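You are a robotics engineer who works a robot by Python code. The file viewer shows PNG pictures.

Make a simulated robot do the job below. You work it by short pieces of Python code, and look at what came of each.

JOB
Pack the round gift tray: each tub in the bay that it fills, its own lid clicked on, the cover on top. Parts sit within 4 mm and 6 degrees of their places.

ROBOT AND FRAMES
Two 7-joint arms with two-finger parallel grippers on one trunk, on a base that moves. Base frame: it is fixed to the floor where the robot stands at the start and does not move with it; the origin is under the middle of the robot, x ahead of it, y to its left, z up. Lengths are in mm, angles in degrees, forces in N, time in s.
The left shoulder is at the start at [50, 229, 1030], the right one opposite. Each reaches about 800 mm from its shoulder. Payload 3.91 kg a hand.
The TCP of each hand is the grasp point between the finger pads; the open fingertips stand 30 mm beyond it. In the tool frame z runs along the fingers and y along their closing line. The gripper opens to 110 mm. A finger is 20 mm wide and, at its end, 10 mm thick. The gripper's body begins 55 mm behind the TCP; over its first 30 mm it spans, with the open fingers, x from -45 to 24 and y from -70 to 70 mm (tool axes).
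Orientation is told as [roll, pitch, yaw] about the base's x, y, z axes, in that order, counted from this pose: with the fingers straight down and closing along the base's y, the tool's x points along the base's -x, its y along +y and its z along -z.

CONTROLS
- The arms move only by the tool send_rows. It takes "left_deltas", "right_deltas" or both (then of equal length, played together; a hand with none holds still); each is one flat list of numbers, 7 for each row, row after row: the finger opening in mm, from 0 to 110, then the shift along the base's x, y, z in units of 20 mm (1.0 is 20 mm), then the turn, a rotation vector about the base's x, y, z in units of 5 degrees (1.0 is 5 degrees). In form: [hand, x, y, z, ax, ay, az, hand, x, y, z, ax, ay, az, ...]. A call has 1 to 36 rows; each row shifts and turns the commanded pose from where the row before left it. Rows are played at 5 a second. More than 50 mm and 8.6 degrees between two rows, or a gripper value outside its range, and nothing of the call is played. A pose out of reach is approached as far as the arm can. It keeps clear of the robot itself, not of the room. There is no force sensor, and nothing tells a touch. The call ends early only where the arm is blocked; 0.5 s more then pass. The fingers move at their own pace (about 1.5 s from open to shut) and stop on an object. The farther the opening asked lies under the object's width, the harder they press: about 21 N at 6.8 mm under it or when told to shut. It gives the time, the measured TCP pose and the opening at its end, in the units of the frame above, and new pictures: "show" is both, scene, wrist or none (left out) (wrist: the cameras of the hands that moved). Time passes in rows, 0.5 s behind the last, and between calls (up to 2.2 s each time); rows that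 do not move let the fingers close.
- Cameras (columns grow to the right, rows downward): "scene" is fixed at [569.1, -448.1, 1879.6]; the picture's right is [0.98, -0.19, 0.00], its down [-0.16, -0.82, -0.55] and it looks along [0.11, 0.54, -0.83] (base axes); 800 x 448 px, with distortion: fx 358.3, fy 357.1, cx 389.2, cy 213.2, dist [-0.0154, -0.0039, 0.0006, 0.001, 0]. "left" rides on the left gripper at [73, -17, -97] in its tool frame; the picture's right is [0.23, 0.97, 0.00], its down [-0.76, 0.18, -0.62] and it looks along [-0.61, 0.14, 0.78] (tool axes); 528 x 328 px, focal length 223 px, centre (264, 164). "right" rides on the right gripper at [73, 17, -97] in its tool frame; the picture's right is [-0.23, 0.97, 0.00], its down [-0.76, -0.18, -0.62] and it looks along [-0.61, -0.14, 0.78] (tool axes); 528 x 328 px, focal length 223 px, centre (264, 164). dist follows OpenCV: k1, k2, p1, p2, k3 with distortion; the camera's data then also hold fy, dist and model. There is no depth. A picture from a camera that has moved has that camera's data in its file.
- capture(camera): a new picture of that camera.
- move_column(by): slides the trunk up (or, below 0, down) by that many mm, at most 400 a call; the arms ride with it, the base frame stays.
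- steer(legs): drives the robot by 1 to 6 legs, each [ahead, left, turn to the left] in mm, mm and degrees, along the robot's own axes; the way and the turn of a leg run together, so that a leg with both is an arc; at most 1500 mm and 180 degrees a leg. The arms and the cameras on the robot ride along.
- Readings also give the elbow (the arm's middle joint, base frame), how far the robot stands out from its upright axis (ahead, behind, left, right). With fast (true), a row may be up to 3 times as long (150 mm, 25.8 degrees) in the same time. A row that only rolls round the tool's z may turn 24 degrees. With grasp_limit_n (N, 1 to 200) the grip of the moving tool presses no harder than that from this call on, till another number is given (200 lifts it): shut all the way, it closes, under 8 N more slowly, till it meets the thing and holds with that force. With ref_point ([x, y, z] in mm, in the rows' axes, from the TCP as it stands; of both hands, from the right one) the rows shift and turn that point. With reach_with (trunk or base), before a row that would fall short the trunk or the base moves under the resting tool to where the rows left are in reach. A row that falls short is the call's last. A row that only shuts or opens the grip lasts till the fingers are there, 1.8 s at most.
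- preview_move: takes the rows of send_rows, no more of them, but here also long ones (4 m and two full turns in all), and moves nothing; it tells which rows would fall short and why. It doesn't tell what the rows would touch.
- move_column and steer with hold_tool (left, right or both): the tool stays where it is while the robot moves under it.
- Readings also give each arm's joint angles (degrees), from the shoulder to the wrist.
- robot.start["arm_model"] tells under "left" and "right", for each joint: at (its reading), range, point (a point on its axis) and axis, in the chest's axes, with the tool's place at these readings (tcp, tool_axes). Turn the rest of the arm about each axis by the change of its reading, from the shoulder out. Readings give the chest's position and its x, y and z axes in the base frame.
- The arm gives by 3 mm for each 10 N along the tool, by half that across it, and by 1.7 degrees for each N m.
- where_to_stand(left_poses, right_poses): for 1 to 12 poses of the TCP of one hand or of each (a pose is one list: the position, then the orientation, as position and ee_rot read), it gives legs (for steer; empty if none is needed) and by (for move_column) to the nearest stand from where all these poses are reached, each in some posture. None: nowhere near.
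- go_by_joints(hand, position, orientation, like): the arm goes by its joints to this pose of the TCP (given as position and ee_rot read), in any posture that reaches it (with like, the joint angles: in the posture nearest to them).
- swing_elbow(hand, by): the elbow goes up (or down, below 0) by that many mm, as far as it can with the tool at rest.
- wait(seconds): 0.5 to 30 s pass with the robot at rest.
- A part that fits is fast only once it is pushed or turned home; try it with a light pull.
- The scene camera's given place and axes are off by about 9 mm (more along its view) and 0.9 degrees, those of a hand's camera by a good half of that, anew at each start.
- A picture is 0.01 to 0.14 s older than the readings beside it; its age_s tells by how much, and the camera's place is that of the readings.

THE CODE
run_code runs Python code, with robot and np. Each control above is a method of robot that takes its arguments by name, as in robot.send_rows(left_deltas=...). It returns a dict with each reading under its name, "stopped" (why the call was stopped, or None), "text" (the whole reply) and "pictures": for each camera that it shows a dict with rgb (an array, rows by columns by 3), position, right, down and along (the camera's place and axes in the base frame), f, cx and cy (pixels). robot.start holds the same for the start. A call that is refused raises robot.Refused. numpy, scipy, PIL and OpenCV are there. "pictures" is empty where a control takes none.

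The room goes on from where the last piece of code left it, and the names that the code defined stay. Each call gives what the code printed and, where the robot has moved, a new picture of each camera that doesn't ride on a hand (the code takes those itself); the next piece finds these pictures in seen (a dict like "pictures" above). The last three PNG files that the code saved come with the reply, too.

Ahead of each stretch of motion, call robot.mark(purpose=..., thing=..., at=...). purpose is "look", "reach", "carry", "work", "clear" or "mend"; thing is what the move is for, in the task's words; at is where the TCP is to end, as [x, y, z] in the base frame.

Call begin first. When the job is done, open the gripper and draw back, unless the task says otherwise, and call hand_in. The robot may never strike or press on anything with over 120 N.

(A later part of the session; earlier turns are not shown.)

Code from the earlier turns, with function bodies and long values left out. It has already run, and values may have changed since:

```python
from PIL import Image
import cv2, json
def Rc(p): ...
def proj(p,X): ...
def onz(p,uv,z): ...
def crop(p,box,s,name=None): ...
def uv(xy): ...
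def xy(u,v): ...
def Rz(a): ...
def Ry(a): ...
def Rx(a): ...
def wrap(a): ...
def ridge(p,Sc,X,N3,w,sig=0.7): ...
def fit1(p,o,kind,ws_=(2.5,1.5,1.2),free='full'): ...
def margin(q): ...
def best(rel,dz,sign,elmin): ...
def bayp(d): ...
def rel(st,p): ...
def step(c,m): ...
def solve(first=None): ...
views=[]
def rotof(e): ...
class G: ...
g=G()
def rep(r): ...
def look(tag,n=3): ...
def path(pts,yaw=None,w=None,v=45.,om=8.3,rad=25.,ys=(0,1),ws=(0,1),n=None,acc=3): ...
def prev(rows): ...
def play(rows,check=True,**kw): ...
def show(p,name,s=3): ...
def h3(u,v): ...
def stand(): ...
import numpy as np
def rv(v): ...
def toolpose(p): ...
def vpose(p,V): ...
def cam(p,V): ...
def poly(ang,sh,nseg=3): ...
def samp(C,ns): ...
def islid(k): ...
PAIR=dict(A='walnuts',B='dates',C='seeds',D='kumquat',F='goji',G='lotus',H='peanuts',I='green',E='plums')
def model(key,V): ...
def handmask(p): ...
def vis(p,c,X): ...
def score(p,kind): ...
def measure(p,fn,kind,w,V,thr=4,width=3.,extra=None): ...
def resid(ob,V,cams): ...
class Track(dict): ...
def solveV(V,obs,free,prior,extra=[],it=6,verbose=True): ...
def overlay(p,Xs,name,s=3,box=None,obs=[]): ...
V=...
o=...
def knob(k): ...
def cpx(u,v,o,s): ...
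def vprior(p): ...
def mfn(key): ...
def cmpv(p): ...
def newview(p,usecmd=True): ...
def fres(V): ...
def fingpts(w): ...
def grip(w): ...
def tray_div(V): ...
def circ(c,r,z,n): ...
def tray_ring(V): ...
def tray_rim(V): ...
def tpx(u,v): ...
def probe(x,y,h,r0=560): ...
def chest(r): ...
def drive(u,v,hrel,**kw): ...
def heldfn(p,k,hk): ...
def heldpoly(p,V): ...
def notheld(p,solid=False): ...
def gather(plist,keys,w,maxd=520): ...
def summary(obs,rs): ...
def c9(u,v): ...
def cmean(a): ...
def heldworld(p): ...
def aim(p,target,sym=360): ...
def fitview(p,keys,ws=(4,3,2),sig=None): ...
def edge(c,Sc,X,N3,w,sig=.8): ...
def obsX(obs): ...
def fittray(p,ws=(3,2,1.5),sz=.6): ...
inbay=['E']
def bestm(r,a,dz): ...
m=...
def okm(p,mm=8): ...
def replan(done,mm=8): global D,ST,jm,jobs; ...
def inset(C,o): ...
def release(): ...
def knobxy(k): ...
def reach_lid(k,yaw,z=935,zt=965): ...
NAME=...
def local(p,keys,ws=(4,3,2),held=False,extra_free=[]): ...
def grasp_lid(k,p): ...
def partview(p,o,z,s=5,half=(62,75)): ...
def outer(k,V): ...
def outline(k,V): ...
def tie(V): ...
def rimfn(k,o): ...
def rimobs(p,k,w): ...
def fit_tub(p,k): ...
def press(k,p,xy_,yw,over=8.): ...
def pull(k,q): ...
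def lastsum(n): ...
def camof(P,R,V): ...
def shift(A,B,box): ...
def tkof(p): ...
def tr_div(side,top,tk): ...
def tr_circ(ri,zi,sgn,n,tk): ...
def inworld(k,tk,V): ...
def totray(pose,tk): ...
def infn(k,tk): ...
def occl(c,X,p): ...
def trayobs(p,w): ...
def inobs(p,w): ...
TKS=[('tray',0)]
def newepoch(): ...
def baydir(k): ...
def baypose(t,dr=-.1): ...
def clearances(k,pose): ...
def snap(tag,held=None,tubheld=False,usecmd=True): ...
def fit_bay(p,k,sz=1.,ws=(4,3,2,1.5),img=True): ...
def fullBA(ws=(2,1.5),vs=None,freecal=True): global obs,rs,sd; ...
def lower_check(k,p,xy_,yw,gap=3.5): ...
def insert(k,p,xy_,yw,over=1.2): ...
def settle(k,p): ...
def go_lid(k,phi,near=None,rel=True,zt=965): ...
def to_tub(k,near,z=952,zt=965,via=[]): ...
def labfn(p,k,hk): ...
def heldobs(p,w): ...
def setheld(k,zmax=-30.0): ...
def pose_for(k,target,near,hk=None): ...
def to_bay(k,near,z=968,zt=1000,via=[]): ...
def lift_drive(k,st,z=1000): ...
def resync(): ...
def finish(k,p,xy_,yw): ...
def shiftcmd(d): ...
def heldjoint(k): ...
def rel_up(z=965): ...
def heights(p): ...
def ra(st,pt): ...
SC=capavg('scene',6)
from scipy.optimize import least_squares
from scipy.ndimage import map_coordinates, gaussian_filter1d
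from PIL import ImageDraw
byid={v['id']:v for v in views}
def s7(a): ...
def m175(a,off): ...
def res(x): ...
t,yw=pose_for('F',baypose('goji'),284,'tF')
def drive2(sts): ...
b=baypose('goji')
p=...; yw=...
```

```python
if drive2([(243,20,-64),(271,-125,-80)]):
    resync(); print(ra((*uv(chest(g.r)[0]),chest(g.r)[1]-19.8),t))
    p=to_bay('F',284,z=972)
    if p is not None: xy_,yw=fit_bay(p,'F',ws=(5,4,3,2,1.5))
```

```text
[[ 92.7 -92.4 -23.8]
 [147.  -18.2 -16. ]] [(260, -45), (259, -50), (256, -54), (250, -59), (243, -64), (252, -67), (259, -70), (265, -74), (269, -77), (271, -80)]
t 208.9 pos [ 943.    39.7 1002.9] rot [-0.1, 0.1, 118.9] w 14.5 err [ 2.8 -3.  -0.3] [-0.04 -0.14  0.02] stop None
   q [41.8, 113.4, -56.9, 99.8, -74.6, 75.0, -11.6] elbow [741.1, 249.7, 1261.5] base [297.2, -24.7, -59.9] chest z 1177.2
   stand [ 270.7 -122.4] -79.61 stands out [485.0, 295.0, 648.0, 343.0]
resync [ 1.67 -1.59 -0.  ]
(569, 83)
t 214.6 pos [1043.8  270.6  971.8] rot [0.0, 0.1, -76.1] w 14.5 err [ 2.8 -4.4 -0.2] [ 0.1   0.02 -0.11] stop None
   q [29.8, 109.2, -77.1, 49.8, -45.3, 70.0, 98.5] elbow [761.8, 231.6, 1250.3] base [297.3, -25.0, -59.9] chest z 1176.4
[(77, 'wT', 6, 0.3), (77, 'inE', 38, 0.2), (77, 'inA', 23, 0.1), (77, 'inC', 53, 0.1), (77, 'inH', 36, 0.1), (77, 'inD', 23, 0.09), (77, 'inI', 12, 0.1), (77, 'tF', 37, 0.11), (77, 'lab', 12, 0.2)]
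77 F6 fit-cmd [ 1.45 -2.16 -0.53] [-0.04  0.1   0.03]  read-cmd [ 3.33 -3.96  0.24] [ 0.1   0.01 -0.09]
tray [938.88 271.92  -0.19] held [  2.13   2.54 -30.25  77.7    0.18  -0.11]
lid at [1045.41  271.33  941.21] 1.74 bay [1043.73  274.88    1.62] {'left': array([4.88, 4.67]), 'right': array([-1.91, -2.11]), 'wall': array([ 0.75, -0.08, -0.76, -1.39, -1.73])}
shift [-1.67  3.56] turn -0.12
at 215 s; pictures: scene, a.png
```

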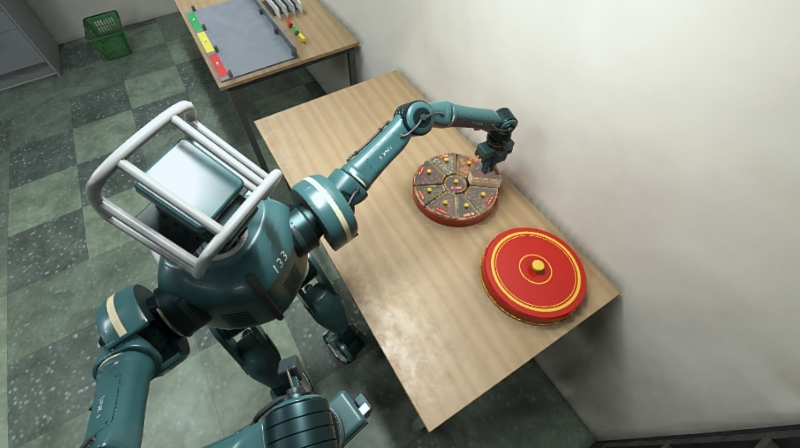

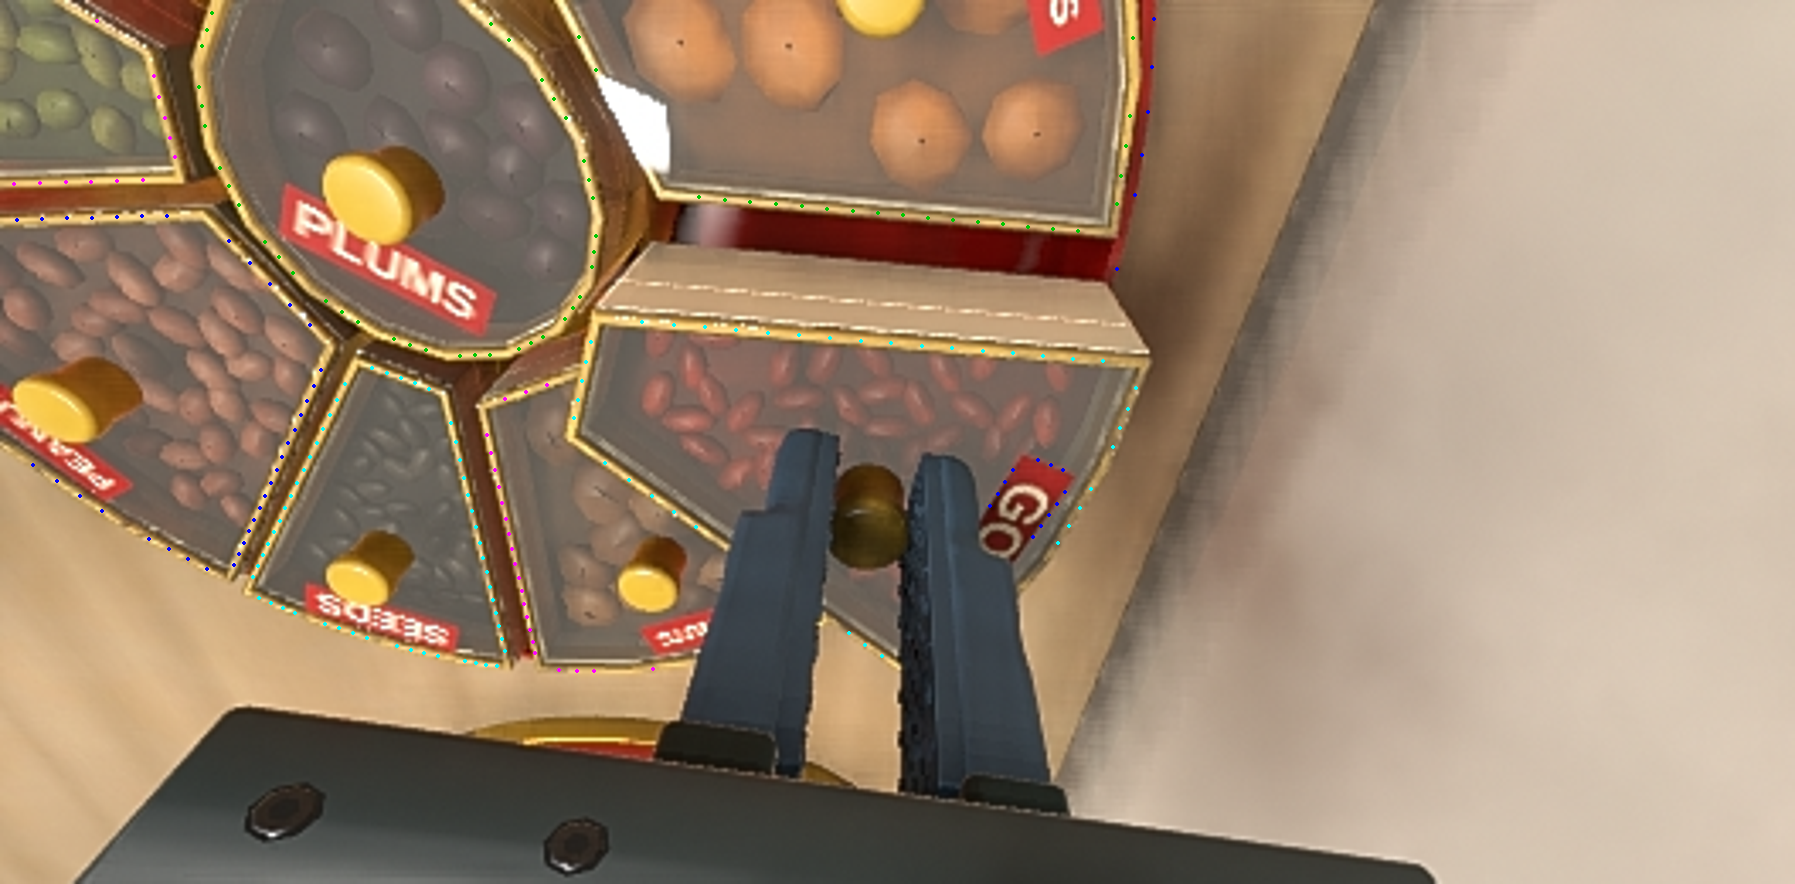

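```python
p,xy_,yw=finish('F',p,xy_,yw)
```

```text
t 215.7 pos [1044.1  275.5  957.6] rot [0.0, 0.1, -76.0] w 14.5 err [ 4.7 -3.  -0.1] [0.1  0.02 0.12] stop None
   q [30.5, 108.0, -79.7, 49.2, -44.1, 68.4, 97.5] elbow [762.6, 229.9, 1246.7] base [297.3, -25.0, -59.9] chest z 1176.4
[(78, 'wT', 5, 0.22), (78, 'inE', 40, 0.11), (78, 'inA', 22, 0.01), (78, 'inC', 53, 0.1), (78, 'inH', 32, 0.11), (78, 'inD', 12, 0.02), (78, 'inI', 10, 0.1), (78, 'tF', 36, 0.1), (78, 'lab', 12, 0.2)]
78 F7 fit-cmd [ 2.14 -1.88  1.13] [-0.05  0.11  0.1 ]  read-cmd [ 4.75 -3.54  0.19] [ 0.08 -0.01  0.15]
tray [938.52 271.59  -0.25] held [  2.13   2.54 -30.26  77.72   0.22  -0.11]
lid at [1044.43  275.16  928.53] 1.71 bay [1043.38  274.46    1.57] {'left': array([0.71, 0.47]), 'right': array([1.94, 1.71]), 'wall': array([-0.11, -0.27, -0.21, -0.12,  0.16])}
shift [-1.04 -0.69] turn -0.14
t 217.6 pos [1042.8  276.2  929.7] rot [0.0, 0.1, -76.0] w 14.5 err [ 4.5 -1.6  2.1] [0.1  0.02 0.25] stop None
   q [31.1, 105.5, -83.7, 48.6, -41.9, 65.1, 96.6] elbow [768.7, 223.6, 1232.0] base [297.3, -25.0, -59.9] chest z 1177.6
[(79, 'inE', 43, 0.1), (79, 'inA', 21, 0.0), (79, 'inC', 34, 0.11), (79, 'inH', 25, 0.01), (79, 'inD', 12, 0.1), (79, 'tF', 37, 0.18), (79, 'lab', 12, 0.11)]
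79 F8 fit-cmd [ 1.78 -1.05  2.63] [-0.04  0.09  0.12]  read-cmd [ 5.01 -2.16  2.39] [ 0.13 -0.01  0.32]
tray [939.15 272.11  -0.36] held [  2.27   2.48 -30.34  77.81   0.22  -0.06]
lid at [1043.    275.15  899.87] 1.68 bay [1044.02  274.78    1.46] {'left': array([ 0.34, -0.05]), 'right': array([1.04, 0.66]), 'wall': array([2.  , 1.85, 1.87, 1.85, 1.99])}
shift [ 1.03 -0.35] turn -0.23
at 218 s; pictures: scene, a.png
```

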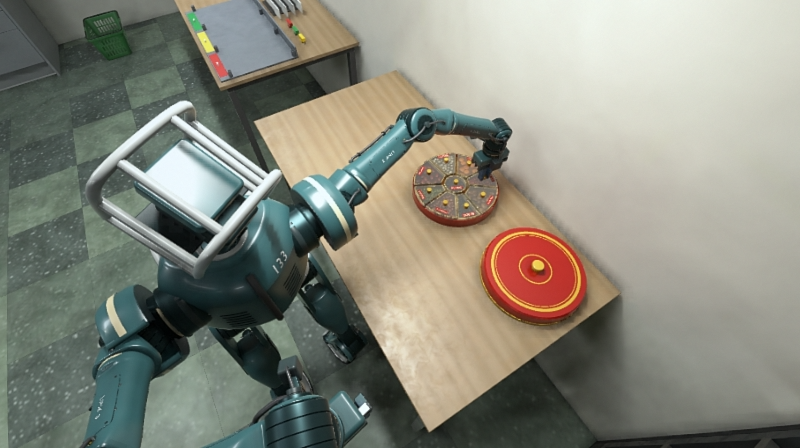

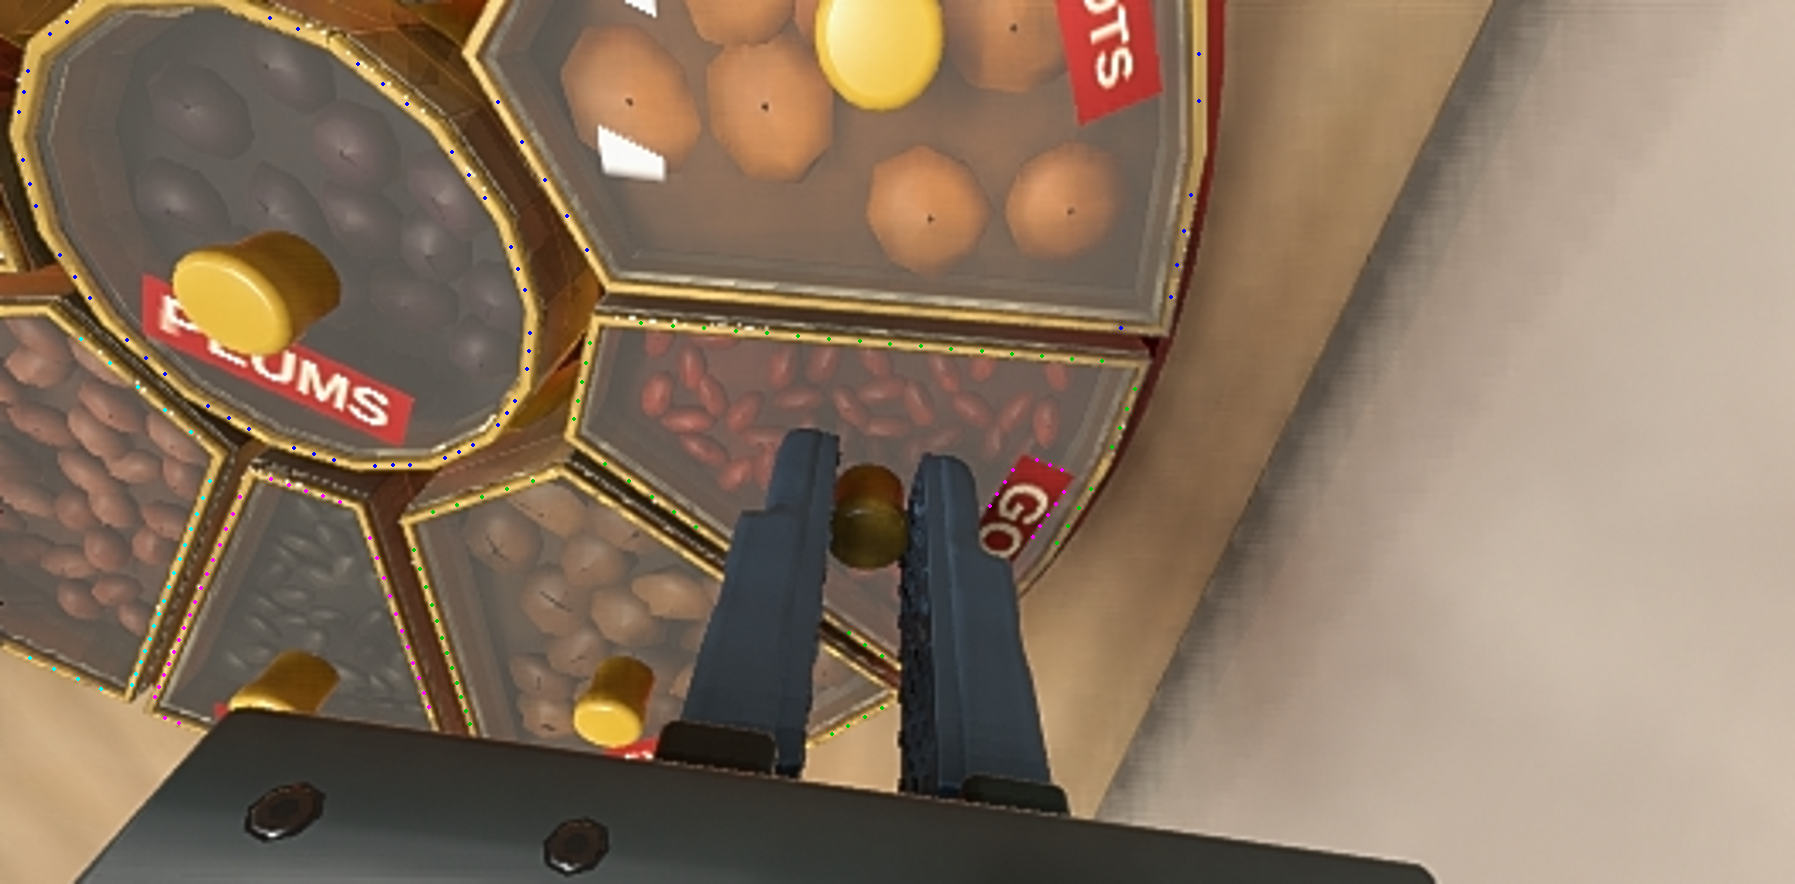

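```python
settle('F',p); print(inbay)
def lin(c,ch):
    a=c['rgb'].astype(float)
    return {'G':a[...,1],'gold':a[...,1]-a[...,2],'B':a[...,2],'R':a[...,0],'RG':a[...,0]-a[...,1],'L':a.mean(2)}[ch]
def ringpts(cen,R3,r,z,a): return cen+(np.c_[r*np.cos(a),r*np.sin(a),np.full(len(a),z)])@R3.T
def findedge(c,img,X,Xn,w,pol,mask=None,minc=12,ridge=False):
    """X: 3D points, Xn: the same moved along the tangent; pol>0: brighter toward the left normal... returns idx, px, normals"""
    u=proj(c,X); t=proj(c,Xn[0])-u; t/=np.linalg.norm(t,axis=1)[:,None]; n=np.c_[t[:,1],-t[:,0]]; o=proj(c,Xn[1])-u; n*=np.sign((n*o).sum(1))[:,None]
    H,W=img.shape; dep=((X-c['position'])@Rc(c).T)[:,2]; s=np.arange(-w-2,w+2.01,.125); I=[];U=[];N=[]
    for i in range(len(X)):
        if dep[i]<20 or not (3<u[i,0]<W-4 and 3<u[i,1]<H-4): continue
        P=u[i]+s[:,None]*n[i]
        if mask is not None and mask[np.clip(P[:,1].round().astype(int),0,H-1),np.clip(P[:,0].round().astype(int),0,W-1)].any(): continue
        v=np.mean([map_coordinates(img,[P[:,1]+k*t[i,1],P[:,0]+k*t[i,0]],order=1,mode='nearest') for k in (-1,0,1)],0)
        d=-gaussian_filter1d(v,6,order=2)*64 if ridge else pol*gaussian_filter1d(v,4.5,order=1)*8
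        ok=np.abs(s)<=w; j=np.argmax(np.where(ok,d,-1e9))
        if d[j]<minc or abs(s[j])>w-.2: continue
        den=d[j-1]-2*d[j]+d[j+1]; e=s[j]+(.125*.5*(d[j-1]-d[j+1])/den if den<0 else 0)
        I.append(i);U.append(u[i]+e*n[i]);N.append(n[i])
    return np.array(I,int),np.array(U).reshape(-1,2),np.array(N).reshape(-1,2)
# cover circles: name -> [r, z above its bottom]
CM={'bo':[130.3,48.],'bi':[122.6,48.],'thin':[116.8,48.],'small':[47.9,48.],'rimb':[155.,0.],'rimt':[155,6.],'top':[153.3,47.],'knob':[17,74.]}
SPEC={'bo':('G',-1,0),'bi':('G',1,0),'thin':('G',0,1),'small':('G',0,1)}
def covobs(c,cen,R3,names,w,mask=None,n=120):
    out=[]
    for k in names:
        a=np.linspace(0,2*np.pi,n,endpoint=False); r,z=CM[k]; ch,pol,ridge=SPEC[k]
        X=ringpts(cen,R3,r,z,a); I,U,N=findedge(c,lin(c,ch),X,(ringpts(cen,R3,r,z,a+.003),ringpts(cen,R3,r+.5,z,a)),w,pol,mask,ridge=bool(ridge))
        if len(I): out.append((k,a[I],U,N))
    return out
def covres(c,cen,R3,obs,M=None):
    M=M or CM
    return np.concatenate([((proj(c,ringpts(cen,R3,*M[k],a))-U)*N).sum(1) for k,a,U,N in obs])
def drawcov(c,cen,R3,names,box,s,name,extra=[]):
    im=crop(c,box,s); d=ImageDraw.Draw(im); a=np.linspace(0,2*np.pi,120,endpoint=False)
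    for X,col in zip([ringpts(cen,R3,*CM[k],a) for k in names]+extra,['blue','cyan','lime','magenta','white','black','blue','lime','cyan','magenta']*2):
        X=X[((X-c['position'])@Rc(c).T)[:,2]>20]
        for x,y in (proj(c,X)-box[:2]+.5)*s: d.ellipse([x-1.5,y-1.5,x+1.5,y+1.5],fill=col)
    if name: im.save(name)
    return im
cen=np.array([1077.6,-88.2,852.]); E3=np.eye(3)
cS=cam(SC,V); cs=[(cS,None,['bo','small'])]+[(cam(byid[i],V),byid[i]['mask'],['bo','bi','thin']) for i in (7,10,14,15,69,19)]
for w in (2.5,2,1.5):
    O=[covobs(c,cen,E3,nm,w,m) for c,m,nm in cs]
    def res(x):
        M=dict(CM); M.update(bo=[x[3],x[2]],bi=[x[4],x[2]],thin=[x[5],x[2]],small=[x[6],x[2]])
        return np.concatenate([covres(c,np.r_[x[:2],852],E3,o,M) for (c,m,nm),o in zip(cs,O) if o])
    s=least_squares(res,[*cen[:2],CM['bo'][1],CM['bo'][0],CM['bi'][0],CM['thin'][0],CM['small'][0]],loss='soft_l1',f_scale=.3); x=s.x
    cen[:2]=x[:2]; CM.update(bo=[x[3],x[2]],bi=[x[4],x[2]],thin=[x[5],x[2]],small=[x[6],x[2]]); print(x.round(2),np.median(abs(s.fun)).round(2),[[(o[0],len(o[1])) for o in oo] for oo in O])
a=drawcov(cam(byid[14],V),cen,E3,['bo','bi','thin','rimb','rimt','top'],(0,0,160,210),5,None)
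b=drawcov(cS,cen,E3,['bo','small','rimb','rimt','top','knob'],(472,218,596,332),8,None)
im=Image.new('RGB',(a.width+b.width,max(a.height,b.height))); im.paste(a,(0,0)); im.paste(b,(a.width,0)); im.save('a.png')
```

```text
['E', 'B', 'A', 'C', 'H', 'G', 'D', 'I', 'F']
[1078.9   -87.     46.84  130.65  122.52  117.07   46.49] 0.12 [[('bo', 120), ('small', 120)], [], [('bo', 3)], [('bo', 21), ('bi', 19), ('thin', 13)], [], [('bi', 1)], [('bo', 19), ('bi', 15), ('thin', 29)]]
[1079.64  -86.32   45.86  130.8   122.58  117.12   46.57] 0.15 [[('bo', 120), ('small', 120)], [], [('bo', 3)], [('bo', 21), ('bi', 19), ('thin', 9)], [], [('bo', 4), ('bi', 8), ('thin', 8)], [('bo', 30), ('bi', 18), ('thin', 37)]]
[1079.75  -86.19   45.71  130.82  122.58  117.17   46.58] 0.16 [[('bo', 120), ('small', 120)], [], [('bo', 3)], [('bo', 21), ('bi', 19), ('thin', 16)], [], [('bo', 7), ('bi', 8), ('thin', 8)], [('bo', 33), ('bi', 28), ('thin', 37)]]
at 218 s; pictures: a.png
```

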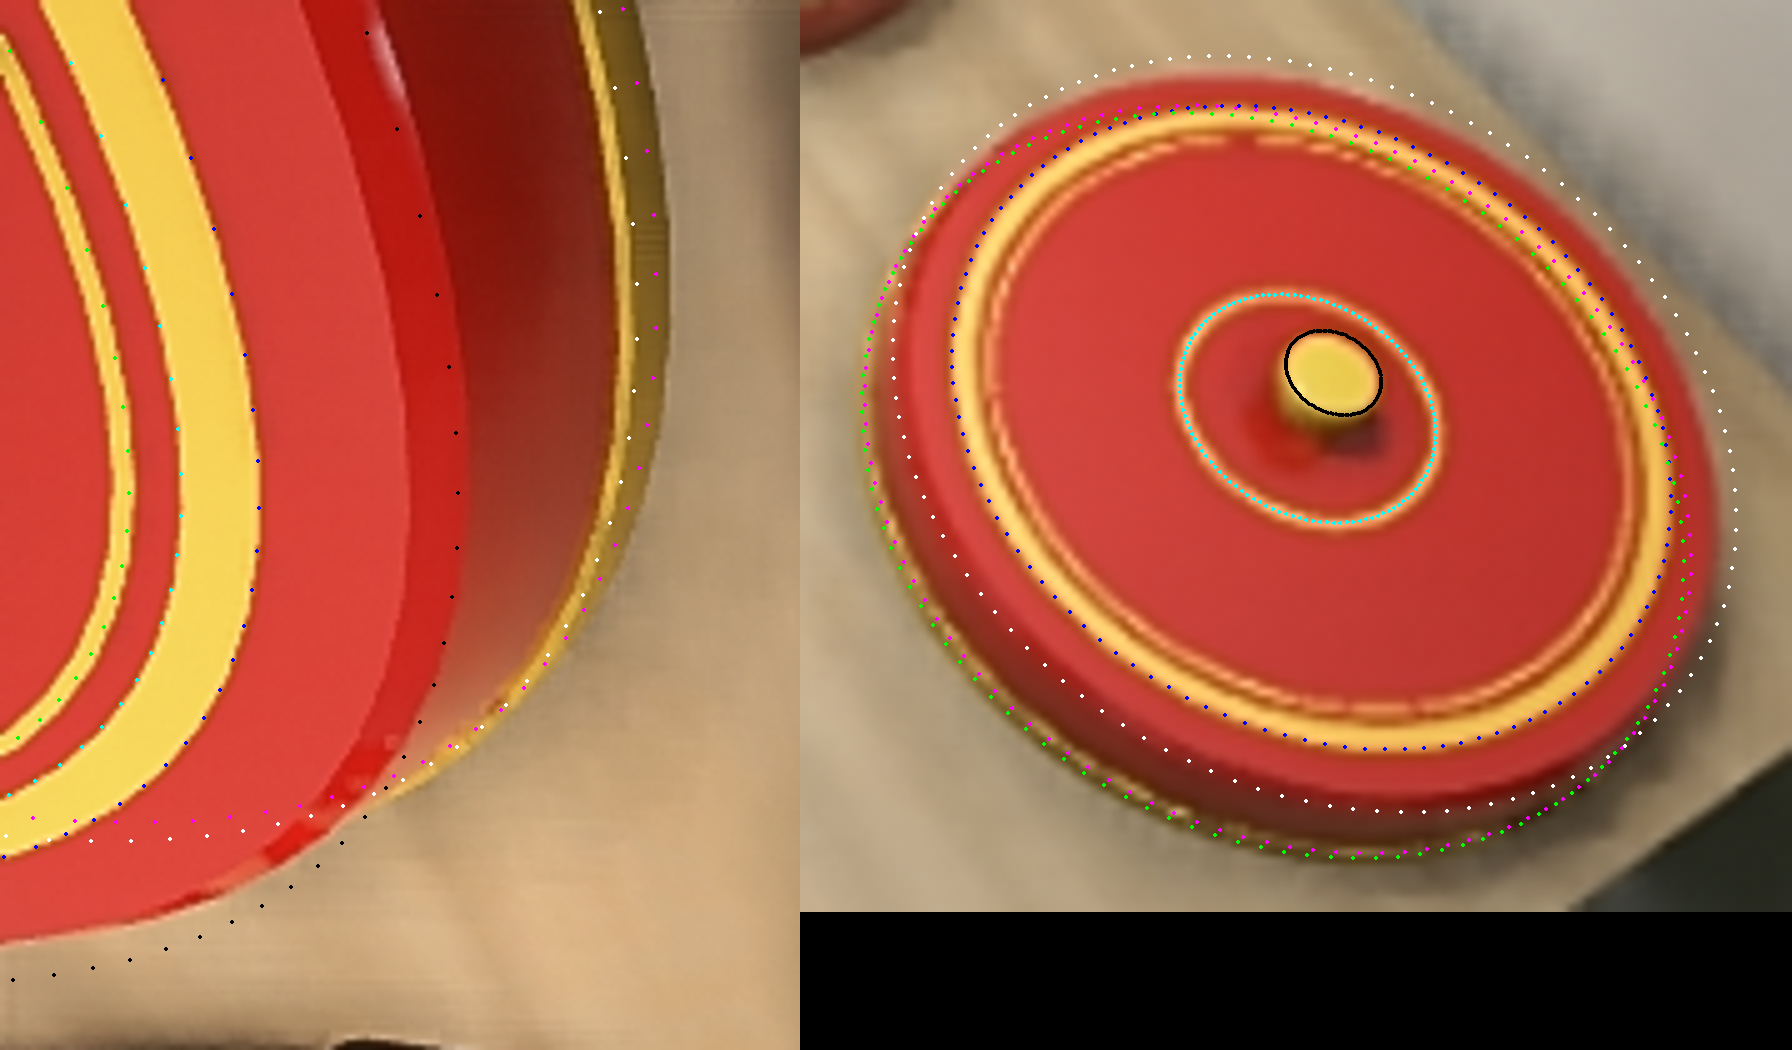

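```python
off=(vpose(p,V)[0]-p['cP'])[:2]*1.0; print('off',off)
t=cen[:2]-np.array([3.,-2.])
rows=path([[g.P[0],g.P[1],985],[*t,985],[*t,972]],w=56,rad=28,ws=(.25,1))
rows[:,0]=np.where(rows[:,0]<1,32,rows[:,0])
tx=prev(rows); print(tx)
if 'every row' in tx:
    robot.mark(purpose='clear',thing='goji tub in its bay',at=list(g.P)); play(grip(32),check=False); newepoch()
    robot.mark(purpose='reach',thing='cover',at=[t[0],t[1],931])
    play(rows,check=False)
    p=snap('K1'); c=cam(p,V); print(vpose(p,V)[0])
    drawcov(c,cen,E3,['bo','bi','thin','small','knob'],(0,0,528,328),3,'a.png')
```

```text
off [ 1.77540267 -1.05080187]
every row is in reach
t 218.3 pos [1042.4  276.4  929.4] rot [0.3, 0.0, -76.1] w 30.7 err [ 4.1 -1.4  1.8] [ 0.07 -0.29  0.15] stop None
   q [31.2, 105.6, -83.9, 48.8, -41.8, 64.7, 96.4] elbow [765.4, 226.2, 1232.0] base [297.3, -25.0, -59.9] chest z 1177.5
t 221.7 pos [1079.6  -85.4  972.7] rot [-0.1, 0.2, -76.2] w 55.4 err [ 2.8 -1.2  0.7] [0.17 0.14 0.05] stop None
   q [57.4, 61.5, -26.8, 46.9, -124.9, 102.7, 136.5] elbow [824.6, 63.4, 1109.3] base [297.3, -25.0, -59.9] chest z 1177.9
[1078.13003261  -85.37705055  972.29127109]
at 222 s; pictures: scene, a.png
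```

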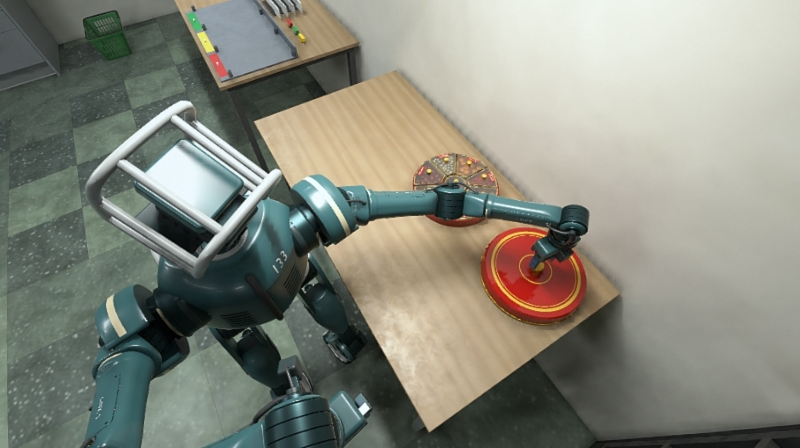

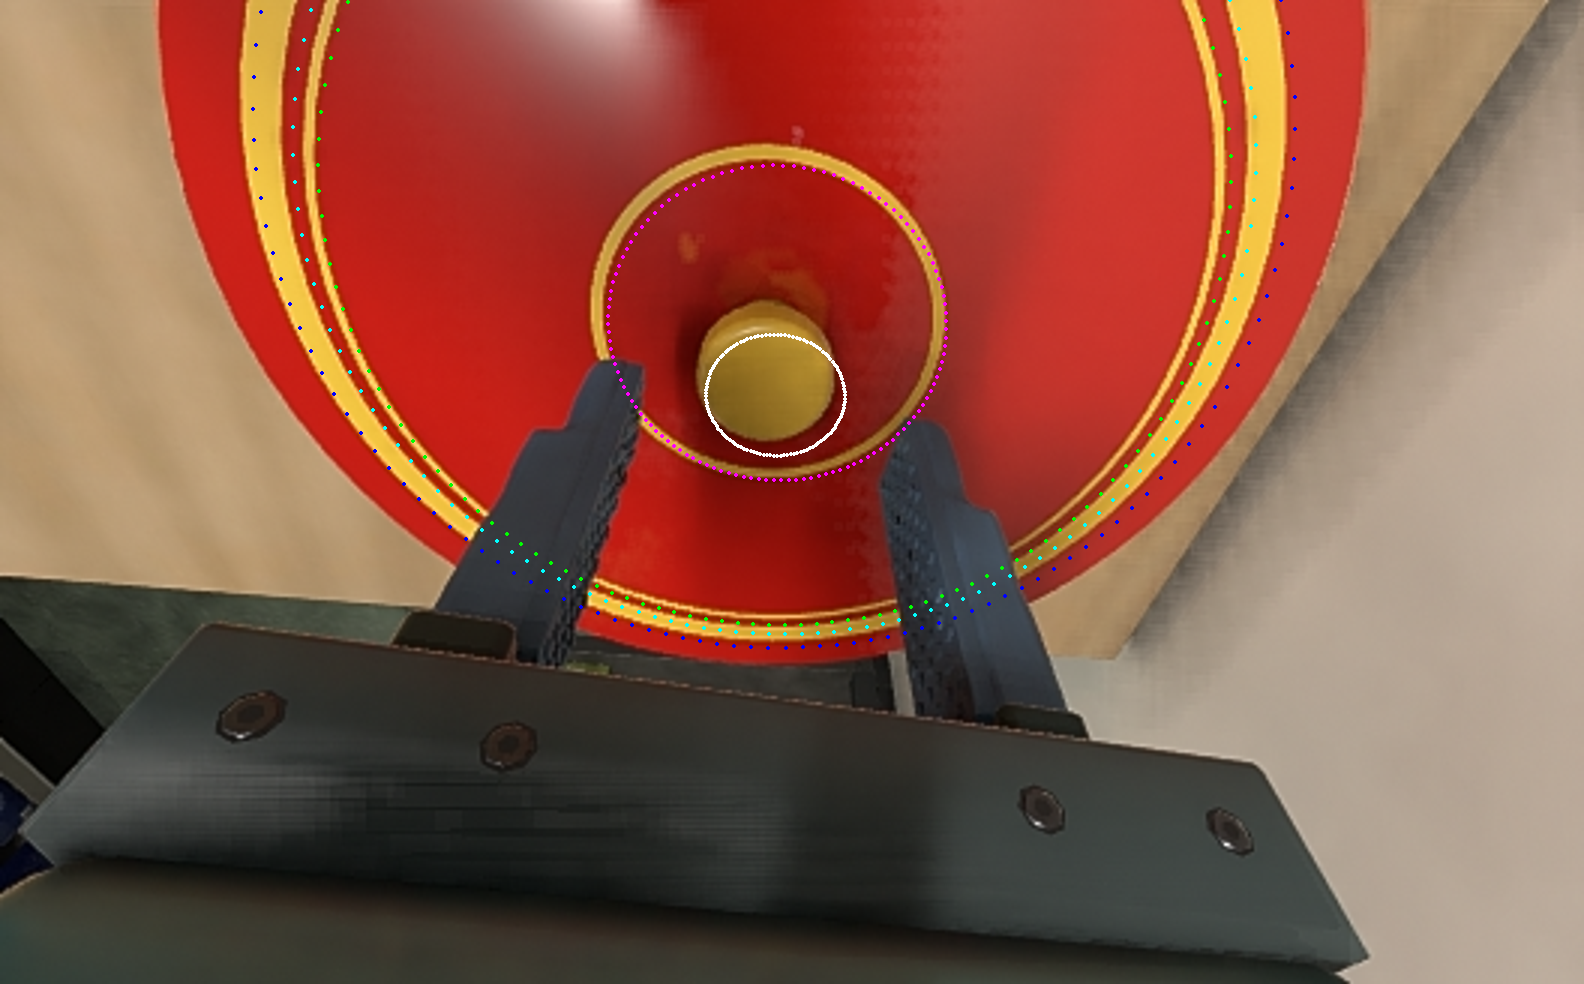

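```python
CM['smo']=[48.2,45.7]; CM['smi']=[45.,45.7]; SPEC.update(smo=('G',-1,0),smi=('G',1,0)); CM['edge']=[145.5,45.7]; SPEC['edge']=('RG',-1,0)
m=p['mask'].copy(); c=cam(p,V)
m2=np.zeros_like(m); import cv2
cv2.fillPoly(m2,[np.array([[195,116],[219,117],[218,140],[190,226],[130,212],[172,142]]),np.array([[290,150],[305,136],[320,142],[338,170],[366,244],[300,244]]),np.array([[0,280],[65,203],[425,250],[462,328],[0,328]])],1)
ce=cen+np.r_[Rz(g.yaw)[:2,:2]@np.array([-3.5,-3]),0]
for w in (4,3,2,1.5):
    o=covobs(c,ce,E3,['bo','bi','smo','smi'] if w<3.5 else ['bo','smo'],w,m2,240)
    s=least_squares(lambda x:covres(c,x,E3,o),ce,loss='soft_l1',f_scale=.3); ce=s.x; print(ce.round(2),np.median(abs(s.fun)).round(2),[(a[0],len(a[1])) for a in o])
# free tilt and radii
o=covobs(c,ce,E3,['bo','bi','smo','smi','thin','edge'],2,m2,240)
def res(x):
    M=dict(CM); M.update(bi=[x[5],45.7],smo=[x[6],45.7],smi=[x[7],45.7],thin=[x[8],45.7],edge=[x[9],45.7],bo=[CM['bo'][0],45.7]); return covres(c,x[:3],Rx(x[3])@Ry(x[4]),o,M)
s=least_squares(res,[*ce,0,0,122.6,48.2,45,117.2,145.5],loss='soft_l1',f_scale=.3); print(s.x.round(2),np.median(abs(s.fun)).round(2),[(a[0],len(a[1])) for a in o])
print('tcp',vpose(p,V)[0],'read',p['P'],'cmd',p['cP'])
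drawcov(c,ce,E3,['bo','bi','smo','smi','knob','edge'],(0,0,528,328),3,'a.png')
```

```text
Traceback (most recent call last):
  File "code122", line 2, in <module>
    m=p['mask'].copy(); c=cam(p,V)
      ~^^^^^^^^
KeyError: 'mask'
at 222 s; pictures: none, as the robot has not moved
```

```python
c=cam(p,V)
m2=np.zeros((328,528),np.uint8); import cv2
cv2.fillPoly(m2,[np.array([[195,116],[219,117],[218,140],[190,226],[130,212],[172,142]]),np.array([[290,150],[305,136],[320,142],[338,170],[366,244],[300,244]])],1); cv2.fillPoly(m2,[np.array([[0,280],[65,203],[425,250],[462,328],[0,328]])],1)
ce=cen+np.r_[Rz(g.yaw)[:2,:2]@np.array([-3.5,-3]),0]
for w in (4,3,2,1.5):
    o=covobs(c,ce,E3,['bo','bi','smo','smi'] if w<3.5 else ['bo','smo'],w,m2,240)
    s=least_squares(lambda x:covres(c,x,E3,o),ce,loss='soft_l1',f_scale=.3); ce=s.x; print(ce.round(2),np.median(abs(s.fun)).round(2),[(a[0],len(a[1])) for a in o])
o=covobs(c,ce,E3,['bo','bi','smo','smi','thin','edge'],2,m2,240)
def res(x):
    M=dict(CM); M.update(bi=[x[5],45.7],smo=[x[6],45.7],smi=[x[7],45.7],thin=[x[8],45.7],edge=[x[9],45.7],bo=[CM['bo'][0],45.7]); return covres(c,x[:3],Rx(x[3])@Ry(x[4]),o,M)
s=least_squares(res,[*ce,0,0,122.6,48.2,45,117.2,145.5],loss='soft_l1',f_scale=.3); print(s.x.round(2),np.median(abs(s.fun)).round(2),[(a[0],len(a[1])) for a in o])
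print('tcp',vpose(p,V)[0],'read',p['P'],'cmd',p['cP'])
drawcov(c,ce,E3,['bo','bi','smo','smi','knob','edge'],(0,0,528,328),3,'a.png')
```

```text
[1076.39  -84.98  850.7 ] 0.22 [('bo', 129), ('smo', 196)]
[1076.42  -85.02  850.66] 0.25 [('bo', 130), ('bi', 131), ('smo', 194), ('smi', 198)]
[1076.42  -85.02  850.66] 0.25 [('bo', 130), ('bi', 132), ('smo', 196), ('smi', 201)]
[1076.43  -85.02  850.67] 0.26 [('bo', 130), ('bi', 132), ('smo', 196), ('smi', 208)]
[1076.46  -85.22  850.6     0.32    0.09  122.54   48.75   45.43  116.76
  146.11] 0.09 [('bo', 130), ('bi', 132), ('smo', 196), ('smi', 201), ('thin', 128), ('edge', 121)]
tcp [1078.13003261  -85.37705055  972.29127109] read [1079.6  -85.4  972.7] cmd [1076.75216906  -84.19436882  972.        ]
at 222 s; pictures: a.png
```

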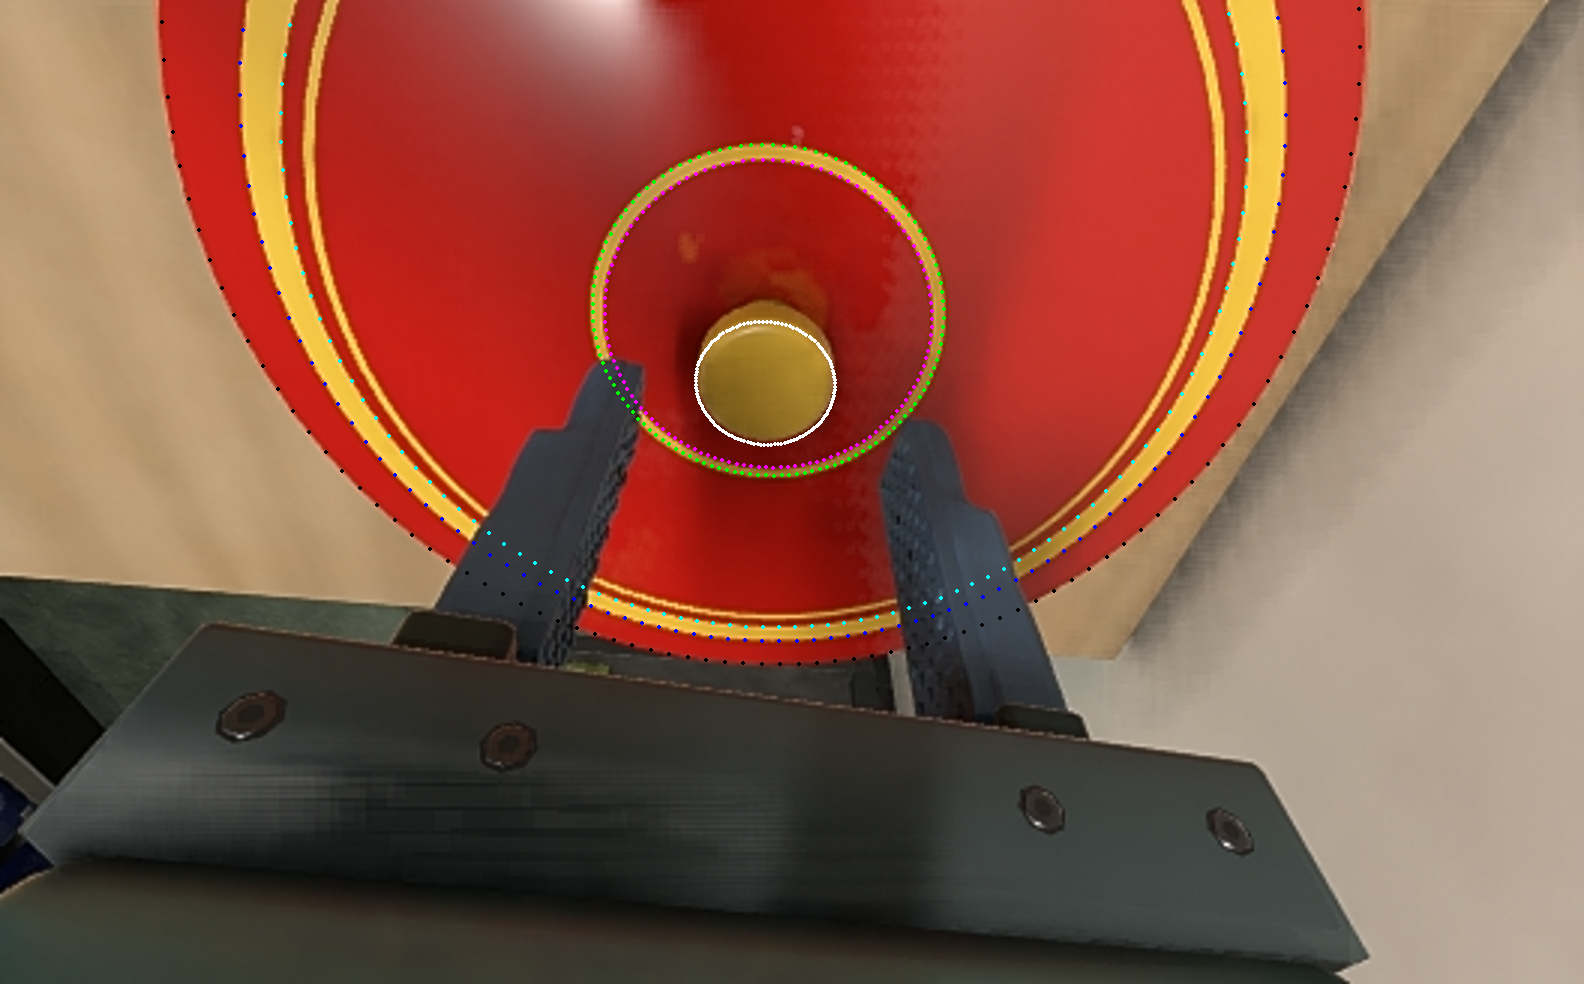

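```python
x=s.x; CM.update(bo=[130.82,45.7],bi=[x[5],45.7],smo=[x[6],45.7],smi=[x[7],45.7],thin=[x[8],45.7],edge=[x[9],45.7],small=[(x[6]+x[7])/2,45.7],knob=[16.5,73.])
ceK=x[:3].copy(); t=p['cP'][:2]+ceK[:2]-vpose(p,V)[0][:2]
robot.mark(purpose='reach',thing='cover',at=[t[0],t[1],929])
play(np.vstack([path([[*t,955],[*t,929]],v=20,rad=8,acc=2),grip(0)]))
q=snap('K2'); c=cam(q,V)
m3=np.zeros((328,528),np.uint8)
cv2.fillPoly(m3,[np.array([[205,118],[232,119],[230,150],[212,228],[150,214],[186,145]])],1); cv2.fillPoly(m3,[np.array([[276,150],[288,132],[306,137],[322,168],[342,242],[278,240]])],1); cv2.fillPoly(m3,[np.array([[0,280],[65,203],[425,250],[462,328],[0,328]])],1)
def fitcov(c,ce,ang=(0,0),ws=(4,3,2,1.5),m=m3):
    x=np.r_[ce,ang]
    for w in ws:
        o=covobs(c,x[:3],Rx(x[3])@Ry(x[4]),['bo','bi','smo','smi','edge'] if w<3.5 else ['bo','smo'],w,m,240)
        s=least_squares(lambda x:covres(c,x[:3],Rx(x[3])@Ry(x[4]),o),x,loss='soft_l1',f_scale=.3); x=s.x
    print(x.round(2),np.median(abs(s.fun)).round(2),[(a[0],len(a[1])) for a in o]); return x
xk=fitcov(c,ceK); Pt,R=vpose(q,V); print('tcp',Pt.round(2),'rel',(xk[:3]-Pt).round(2))
drawcov(c,xk[:3],Rx(xk[3])@Ry(xk[4]),['bo','bi','smo','smi','knob','edge'],(0,0,528,328),3,'a.png')
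```

```text
t 223.6 pos [1077.6  -85.7  929.2] rot [-0.1, 0.1, -76.3] w 33.3 err [ 2.5 -1.7  0.2] [ 0.07  0.12 -0.05] stop None
   q [51.2, 60.9, -26.1, 46.7, -122.8, 97.2, 137.0] elbow [819.4, 61.9, 1093.0] base [297.3, -25.0, -59.9] chest z 1177.9
[1076.49  -86.16  851.48    0.35    0.11] 0.11 [('bo', 105), ('bi', 110), ('smo', 164), ('smi', 159), ('edge', 85)]
tcp [1076.13  -84.76  929.13] rel [  0.36  -1.41 -77.65]
at 224 s; pictures: scene, a.png
```

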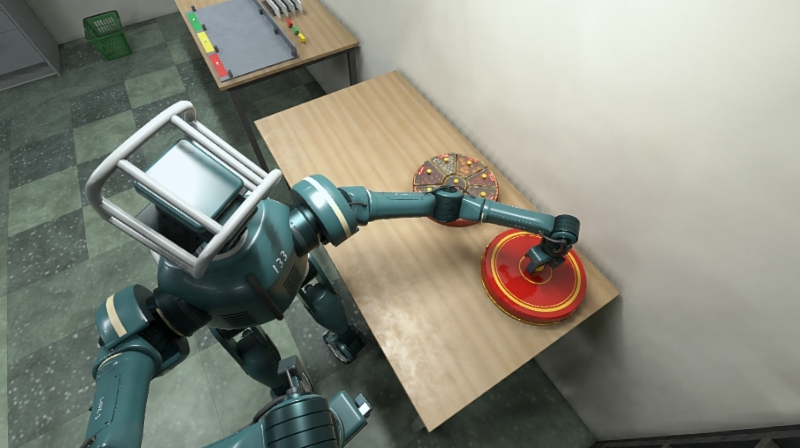

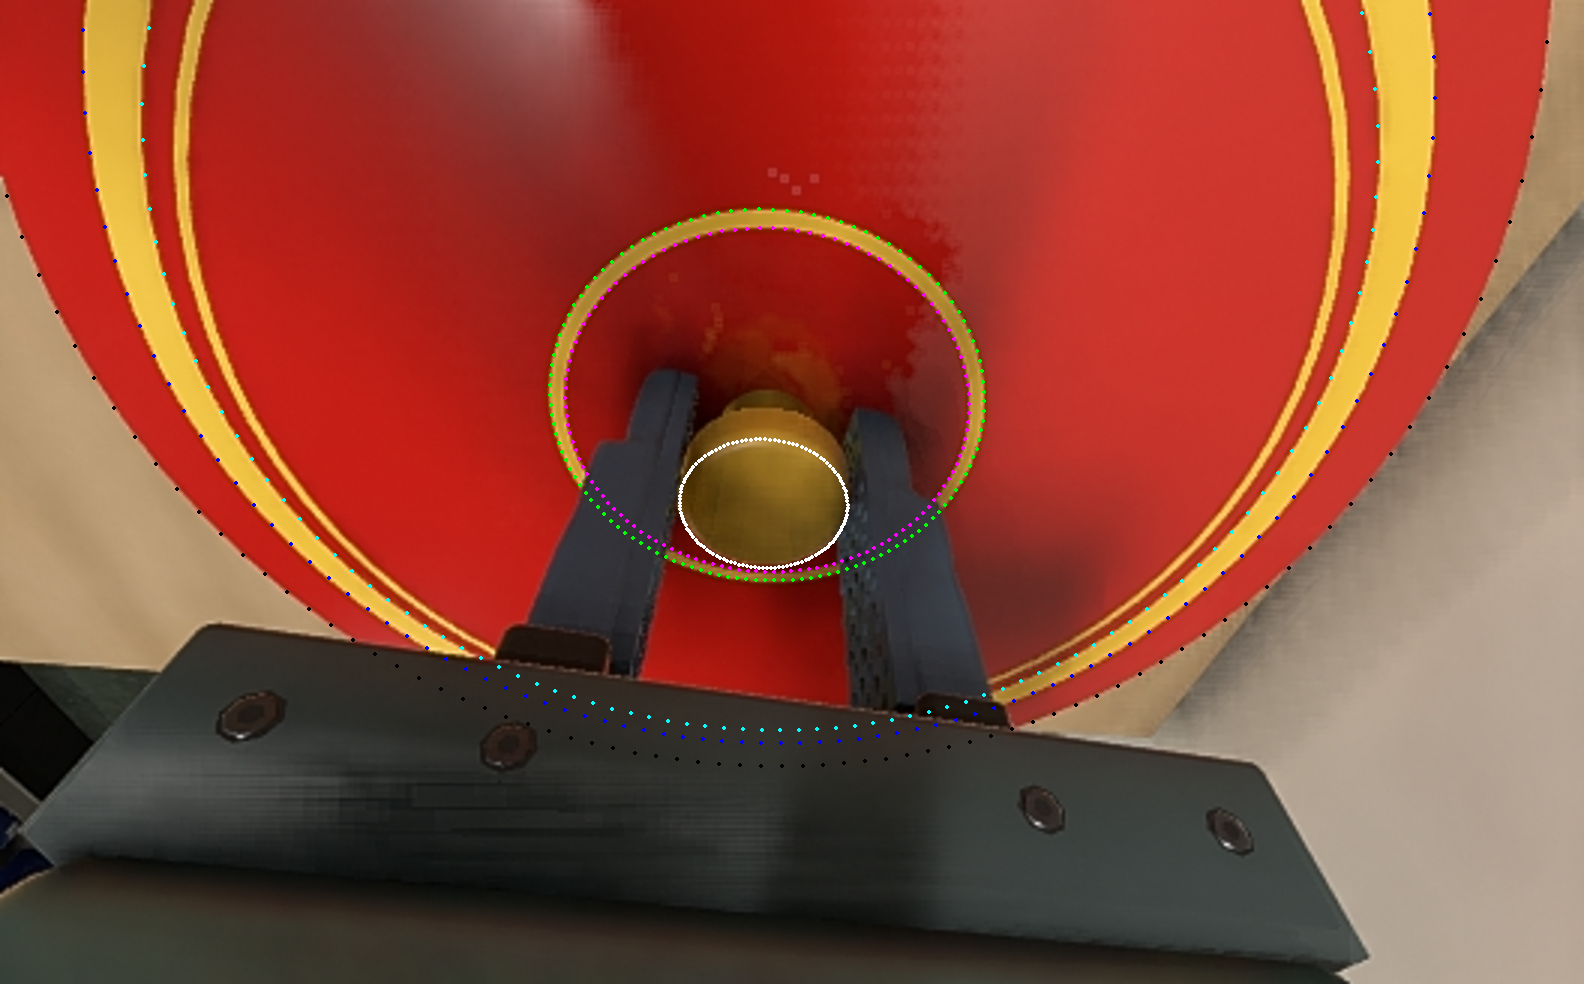

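```python
byid={v['id']:v for v in views}
import copy
Vs=copy.deepcopy(V)
for i in (77,69):
    print('view',i)
    try: heights(byid[i])
    except Exception as e: print(e)
V.update(Vs)
for k in inbay:
    b=totray(baypose(PAIR[k]),TKS[-1]) if k!='E' else np.r_[0,0,V['in',k][2]]
    d=V['in',k]-b; d[2]=wrap(d[2]); print(k,NAME[PAIR[k]],d.round(2))
CM['trb']=[149.5,0.]; SPEC['trb']=('RG',-1,0)
def fittray(c,c0=(939.5,271.),a0=150,a1=335,m=None):
    x=np.array(c0,float)
    for w in (2.5,1.5,1.2):
        a=np.radians(np.arange(a0,a1,2.)); cc=np.r_[x,852]; r=149.5
        I,U,N=findedge(c,lin(c,'RG'),ringpts(cc,E3,r,0,a),(ringpts(cc,E3,r,0,a+.003),ringpts(cc,E3,r+.5,0,a)),w,-1,m,minc=6)
        o=[('trb',a[I],U,N)]; s=least_squares(lambda x:covres(c,np.r_[x,852],E3,o),x,loss='soft_l1',f_scale=.2); x=s.x
    print('tray in scene',x.round(2),len(I),np.median(abs(s.fun)).round(2)); return x,o,s.fun
cS=cam(SC,V); xt,o,f=fittray(cS,a0=165,a1=322); print(np.round(f,2))
# knob tops
def knobs_scene(c,x0):
    img=lin(c,'gold')*lin(c,'L')/255; out=[]
    for k in inbay:
        if k=='F': continue
        pose=V['in',k]; T=V[TKS[-1]]; cw=T[:2]+Rz(T[2])[:2,:2]@pose[:2]; th=pose[2]+T[2]
        kn=cw+(Rz(th)[:2,:2]@np.array([V['knob'][0],0]) if k!='E' else 0); X=np.r_[kn,913.5]; u=proj(c,X)[0]
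        yy,xx=np.mgrid[int(u[1])-4:int(u[1])+6,int(u[0])-4:int(u[0])+6]; wv=img[yy,xx]; wv=np.clip(wv-.55*wv.max(),0,None)
        uc=np.array([(xx*wv).sum(),(yy*wv).sum()])/wv.sum(); out.append(onz(c,uc[None],913.5)[0,:2]-kn)
    return np.array(out)
d=knobs_scene(cS,xt); print(d.round(1),'tray by knobs',(V[TKS[-1]][:2]+np.median(d,0)).round(2),'by hand',V[TKS[-1]])
drawcov(cS,np.r_[xt,852],E3,['trb'],(404,144,508,234),10,'a.png',extra=[ringpts(np.r_[xt,852],E3,149.5,38.2,np.linspace(0,6.28,90))])
```

```text
view 77
E plums 38 z [899.31] [0.48] off bay [-2.46 -0.54  0.  ]
C seeds 53 z [899.31] [0.68] off bay [-1.93 -2.2  -0.3 ]
H peanuts 36 z [899.29] [0.71] off bay [ 0.04 -0.79 -0.07]
view 69
B dates 32 z [898.83] [0.83] off bay [-0.52  2.69 -0.98]
C seeds 37 z [898.59] [1.12] off bay [-0.29 -2.01 -0.37]
H peanuts 31 z [899.22] [1.64] off bay [ 1.13 -0.31 -0.16]
G lotus 36 z [899.14] [1.04] off bay [ 0.42  1.98 -0.09]
E plums [-2.08 -0.28  0.  ]
B red dates [-1.17  1.7  -0.9 ]
A walnuts [ 0.01 -0.38  0.38]
C seeds [-1.59 -1.8  -0.32]
H peanuts [ 0.46 -0.25 -0.12]
G lotus [-0.29  1.33  0.16]
D apricots [ 0.6  -0.04  0.46]
I green [-0.83 -1.26 -0.1 ]
F goji [-1.02  0.36  0.23]
tray in scene [942.24 272.24] 79 0.16
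[-0.39 -0.26 -0.15 -0.08  0.    0.13  0.25  0.23  0.17  0.13  0.17  0.13
  0.13  0.17  0.21  0.21 -0.01 -0.15 -0.02  0.16  0.17  0.16  0.11  0.07
 -0.07 -0.19 -0.2  -0.2  -0.2  -0.16 -0.1  -0.06 -0.09 -0.12 -0.17 -0.18
 -0.17  0.01  0.11  0.02 -0.12 -0.11 -0.    0.16  0.22  0.22  0.06 -0.12
  0.    0.19  0.19 -0.07 -0.12 -0.17 -0.29 -0.31 -0.2  -0.07 -0.07 -0.08
 -0.07 -0.03  0.05 -0.01  0.    0.22  0.39  0.47  0.67  0.79  0.61  0.3
  0.2   0.16  0.1  -0.07 -0.2  -0.38 -0.6 ]
[[ 3.1 -0.9]
 [ 3.4 -2. ]
 [ 2.6  0.2]
 [ 3.8 -2.1]
 [ 3.3 -0.6]
 [ 1.9 -0.2]
 [ 1.5 -1.7]
 [ 1.8 -1.8]] tray by knobs [942.  270.8] by hand [939.15020879 272.11392704  -0.35670388]
at 224 s; pictures: a.png
```

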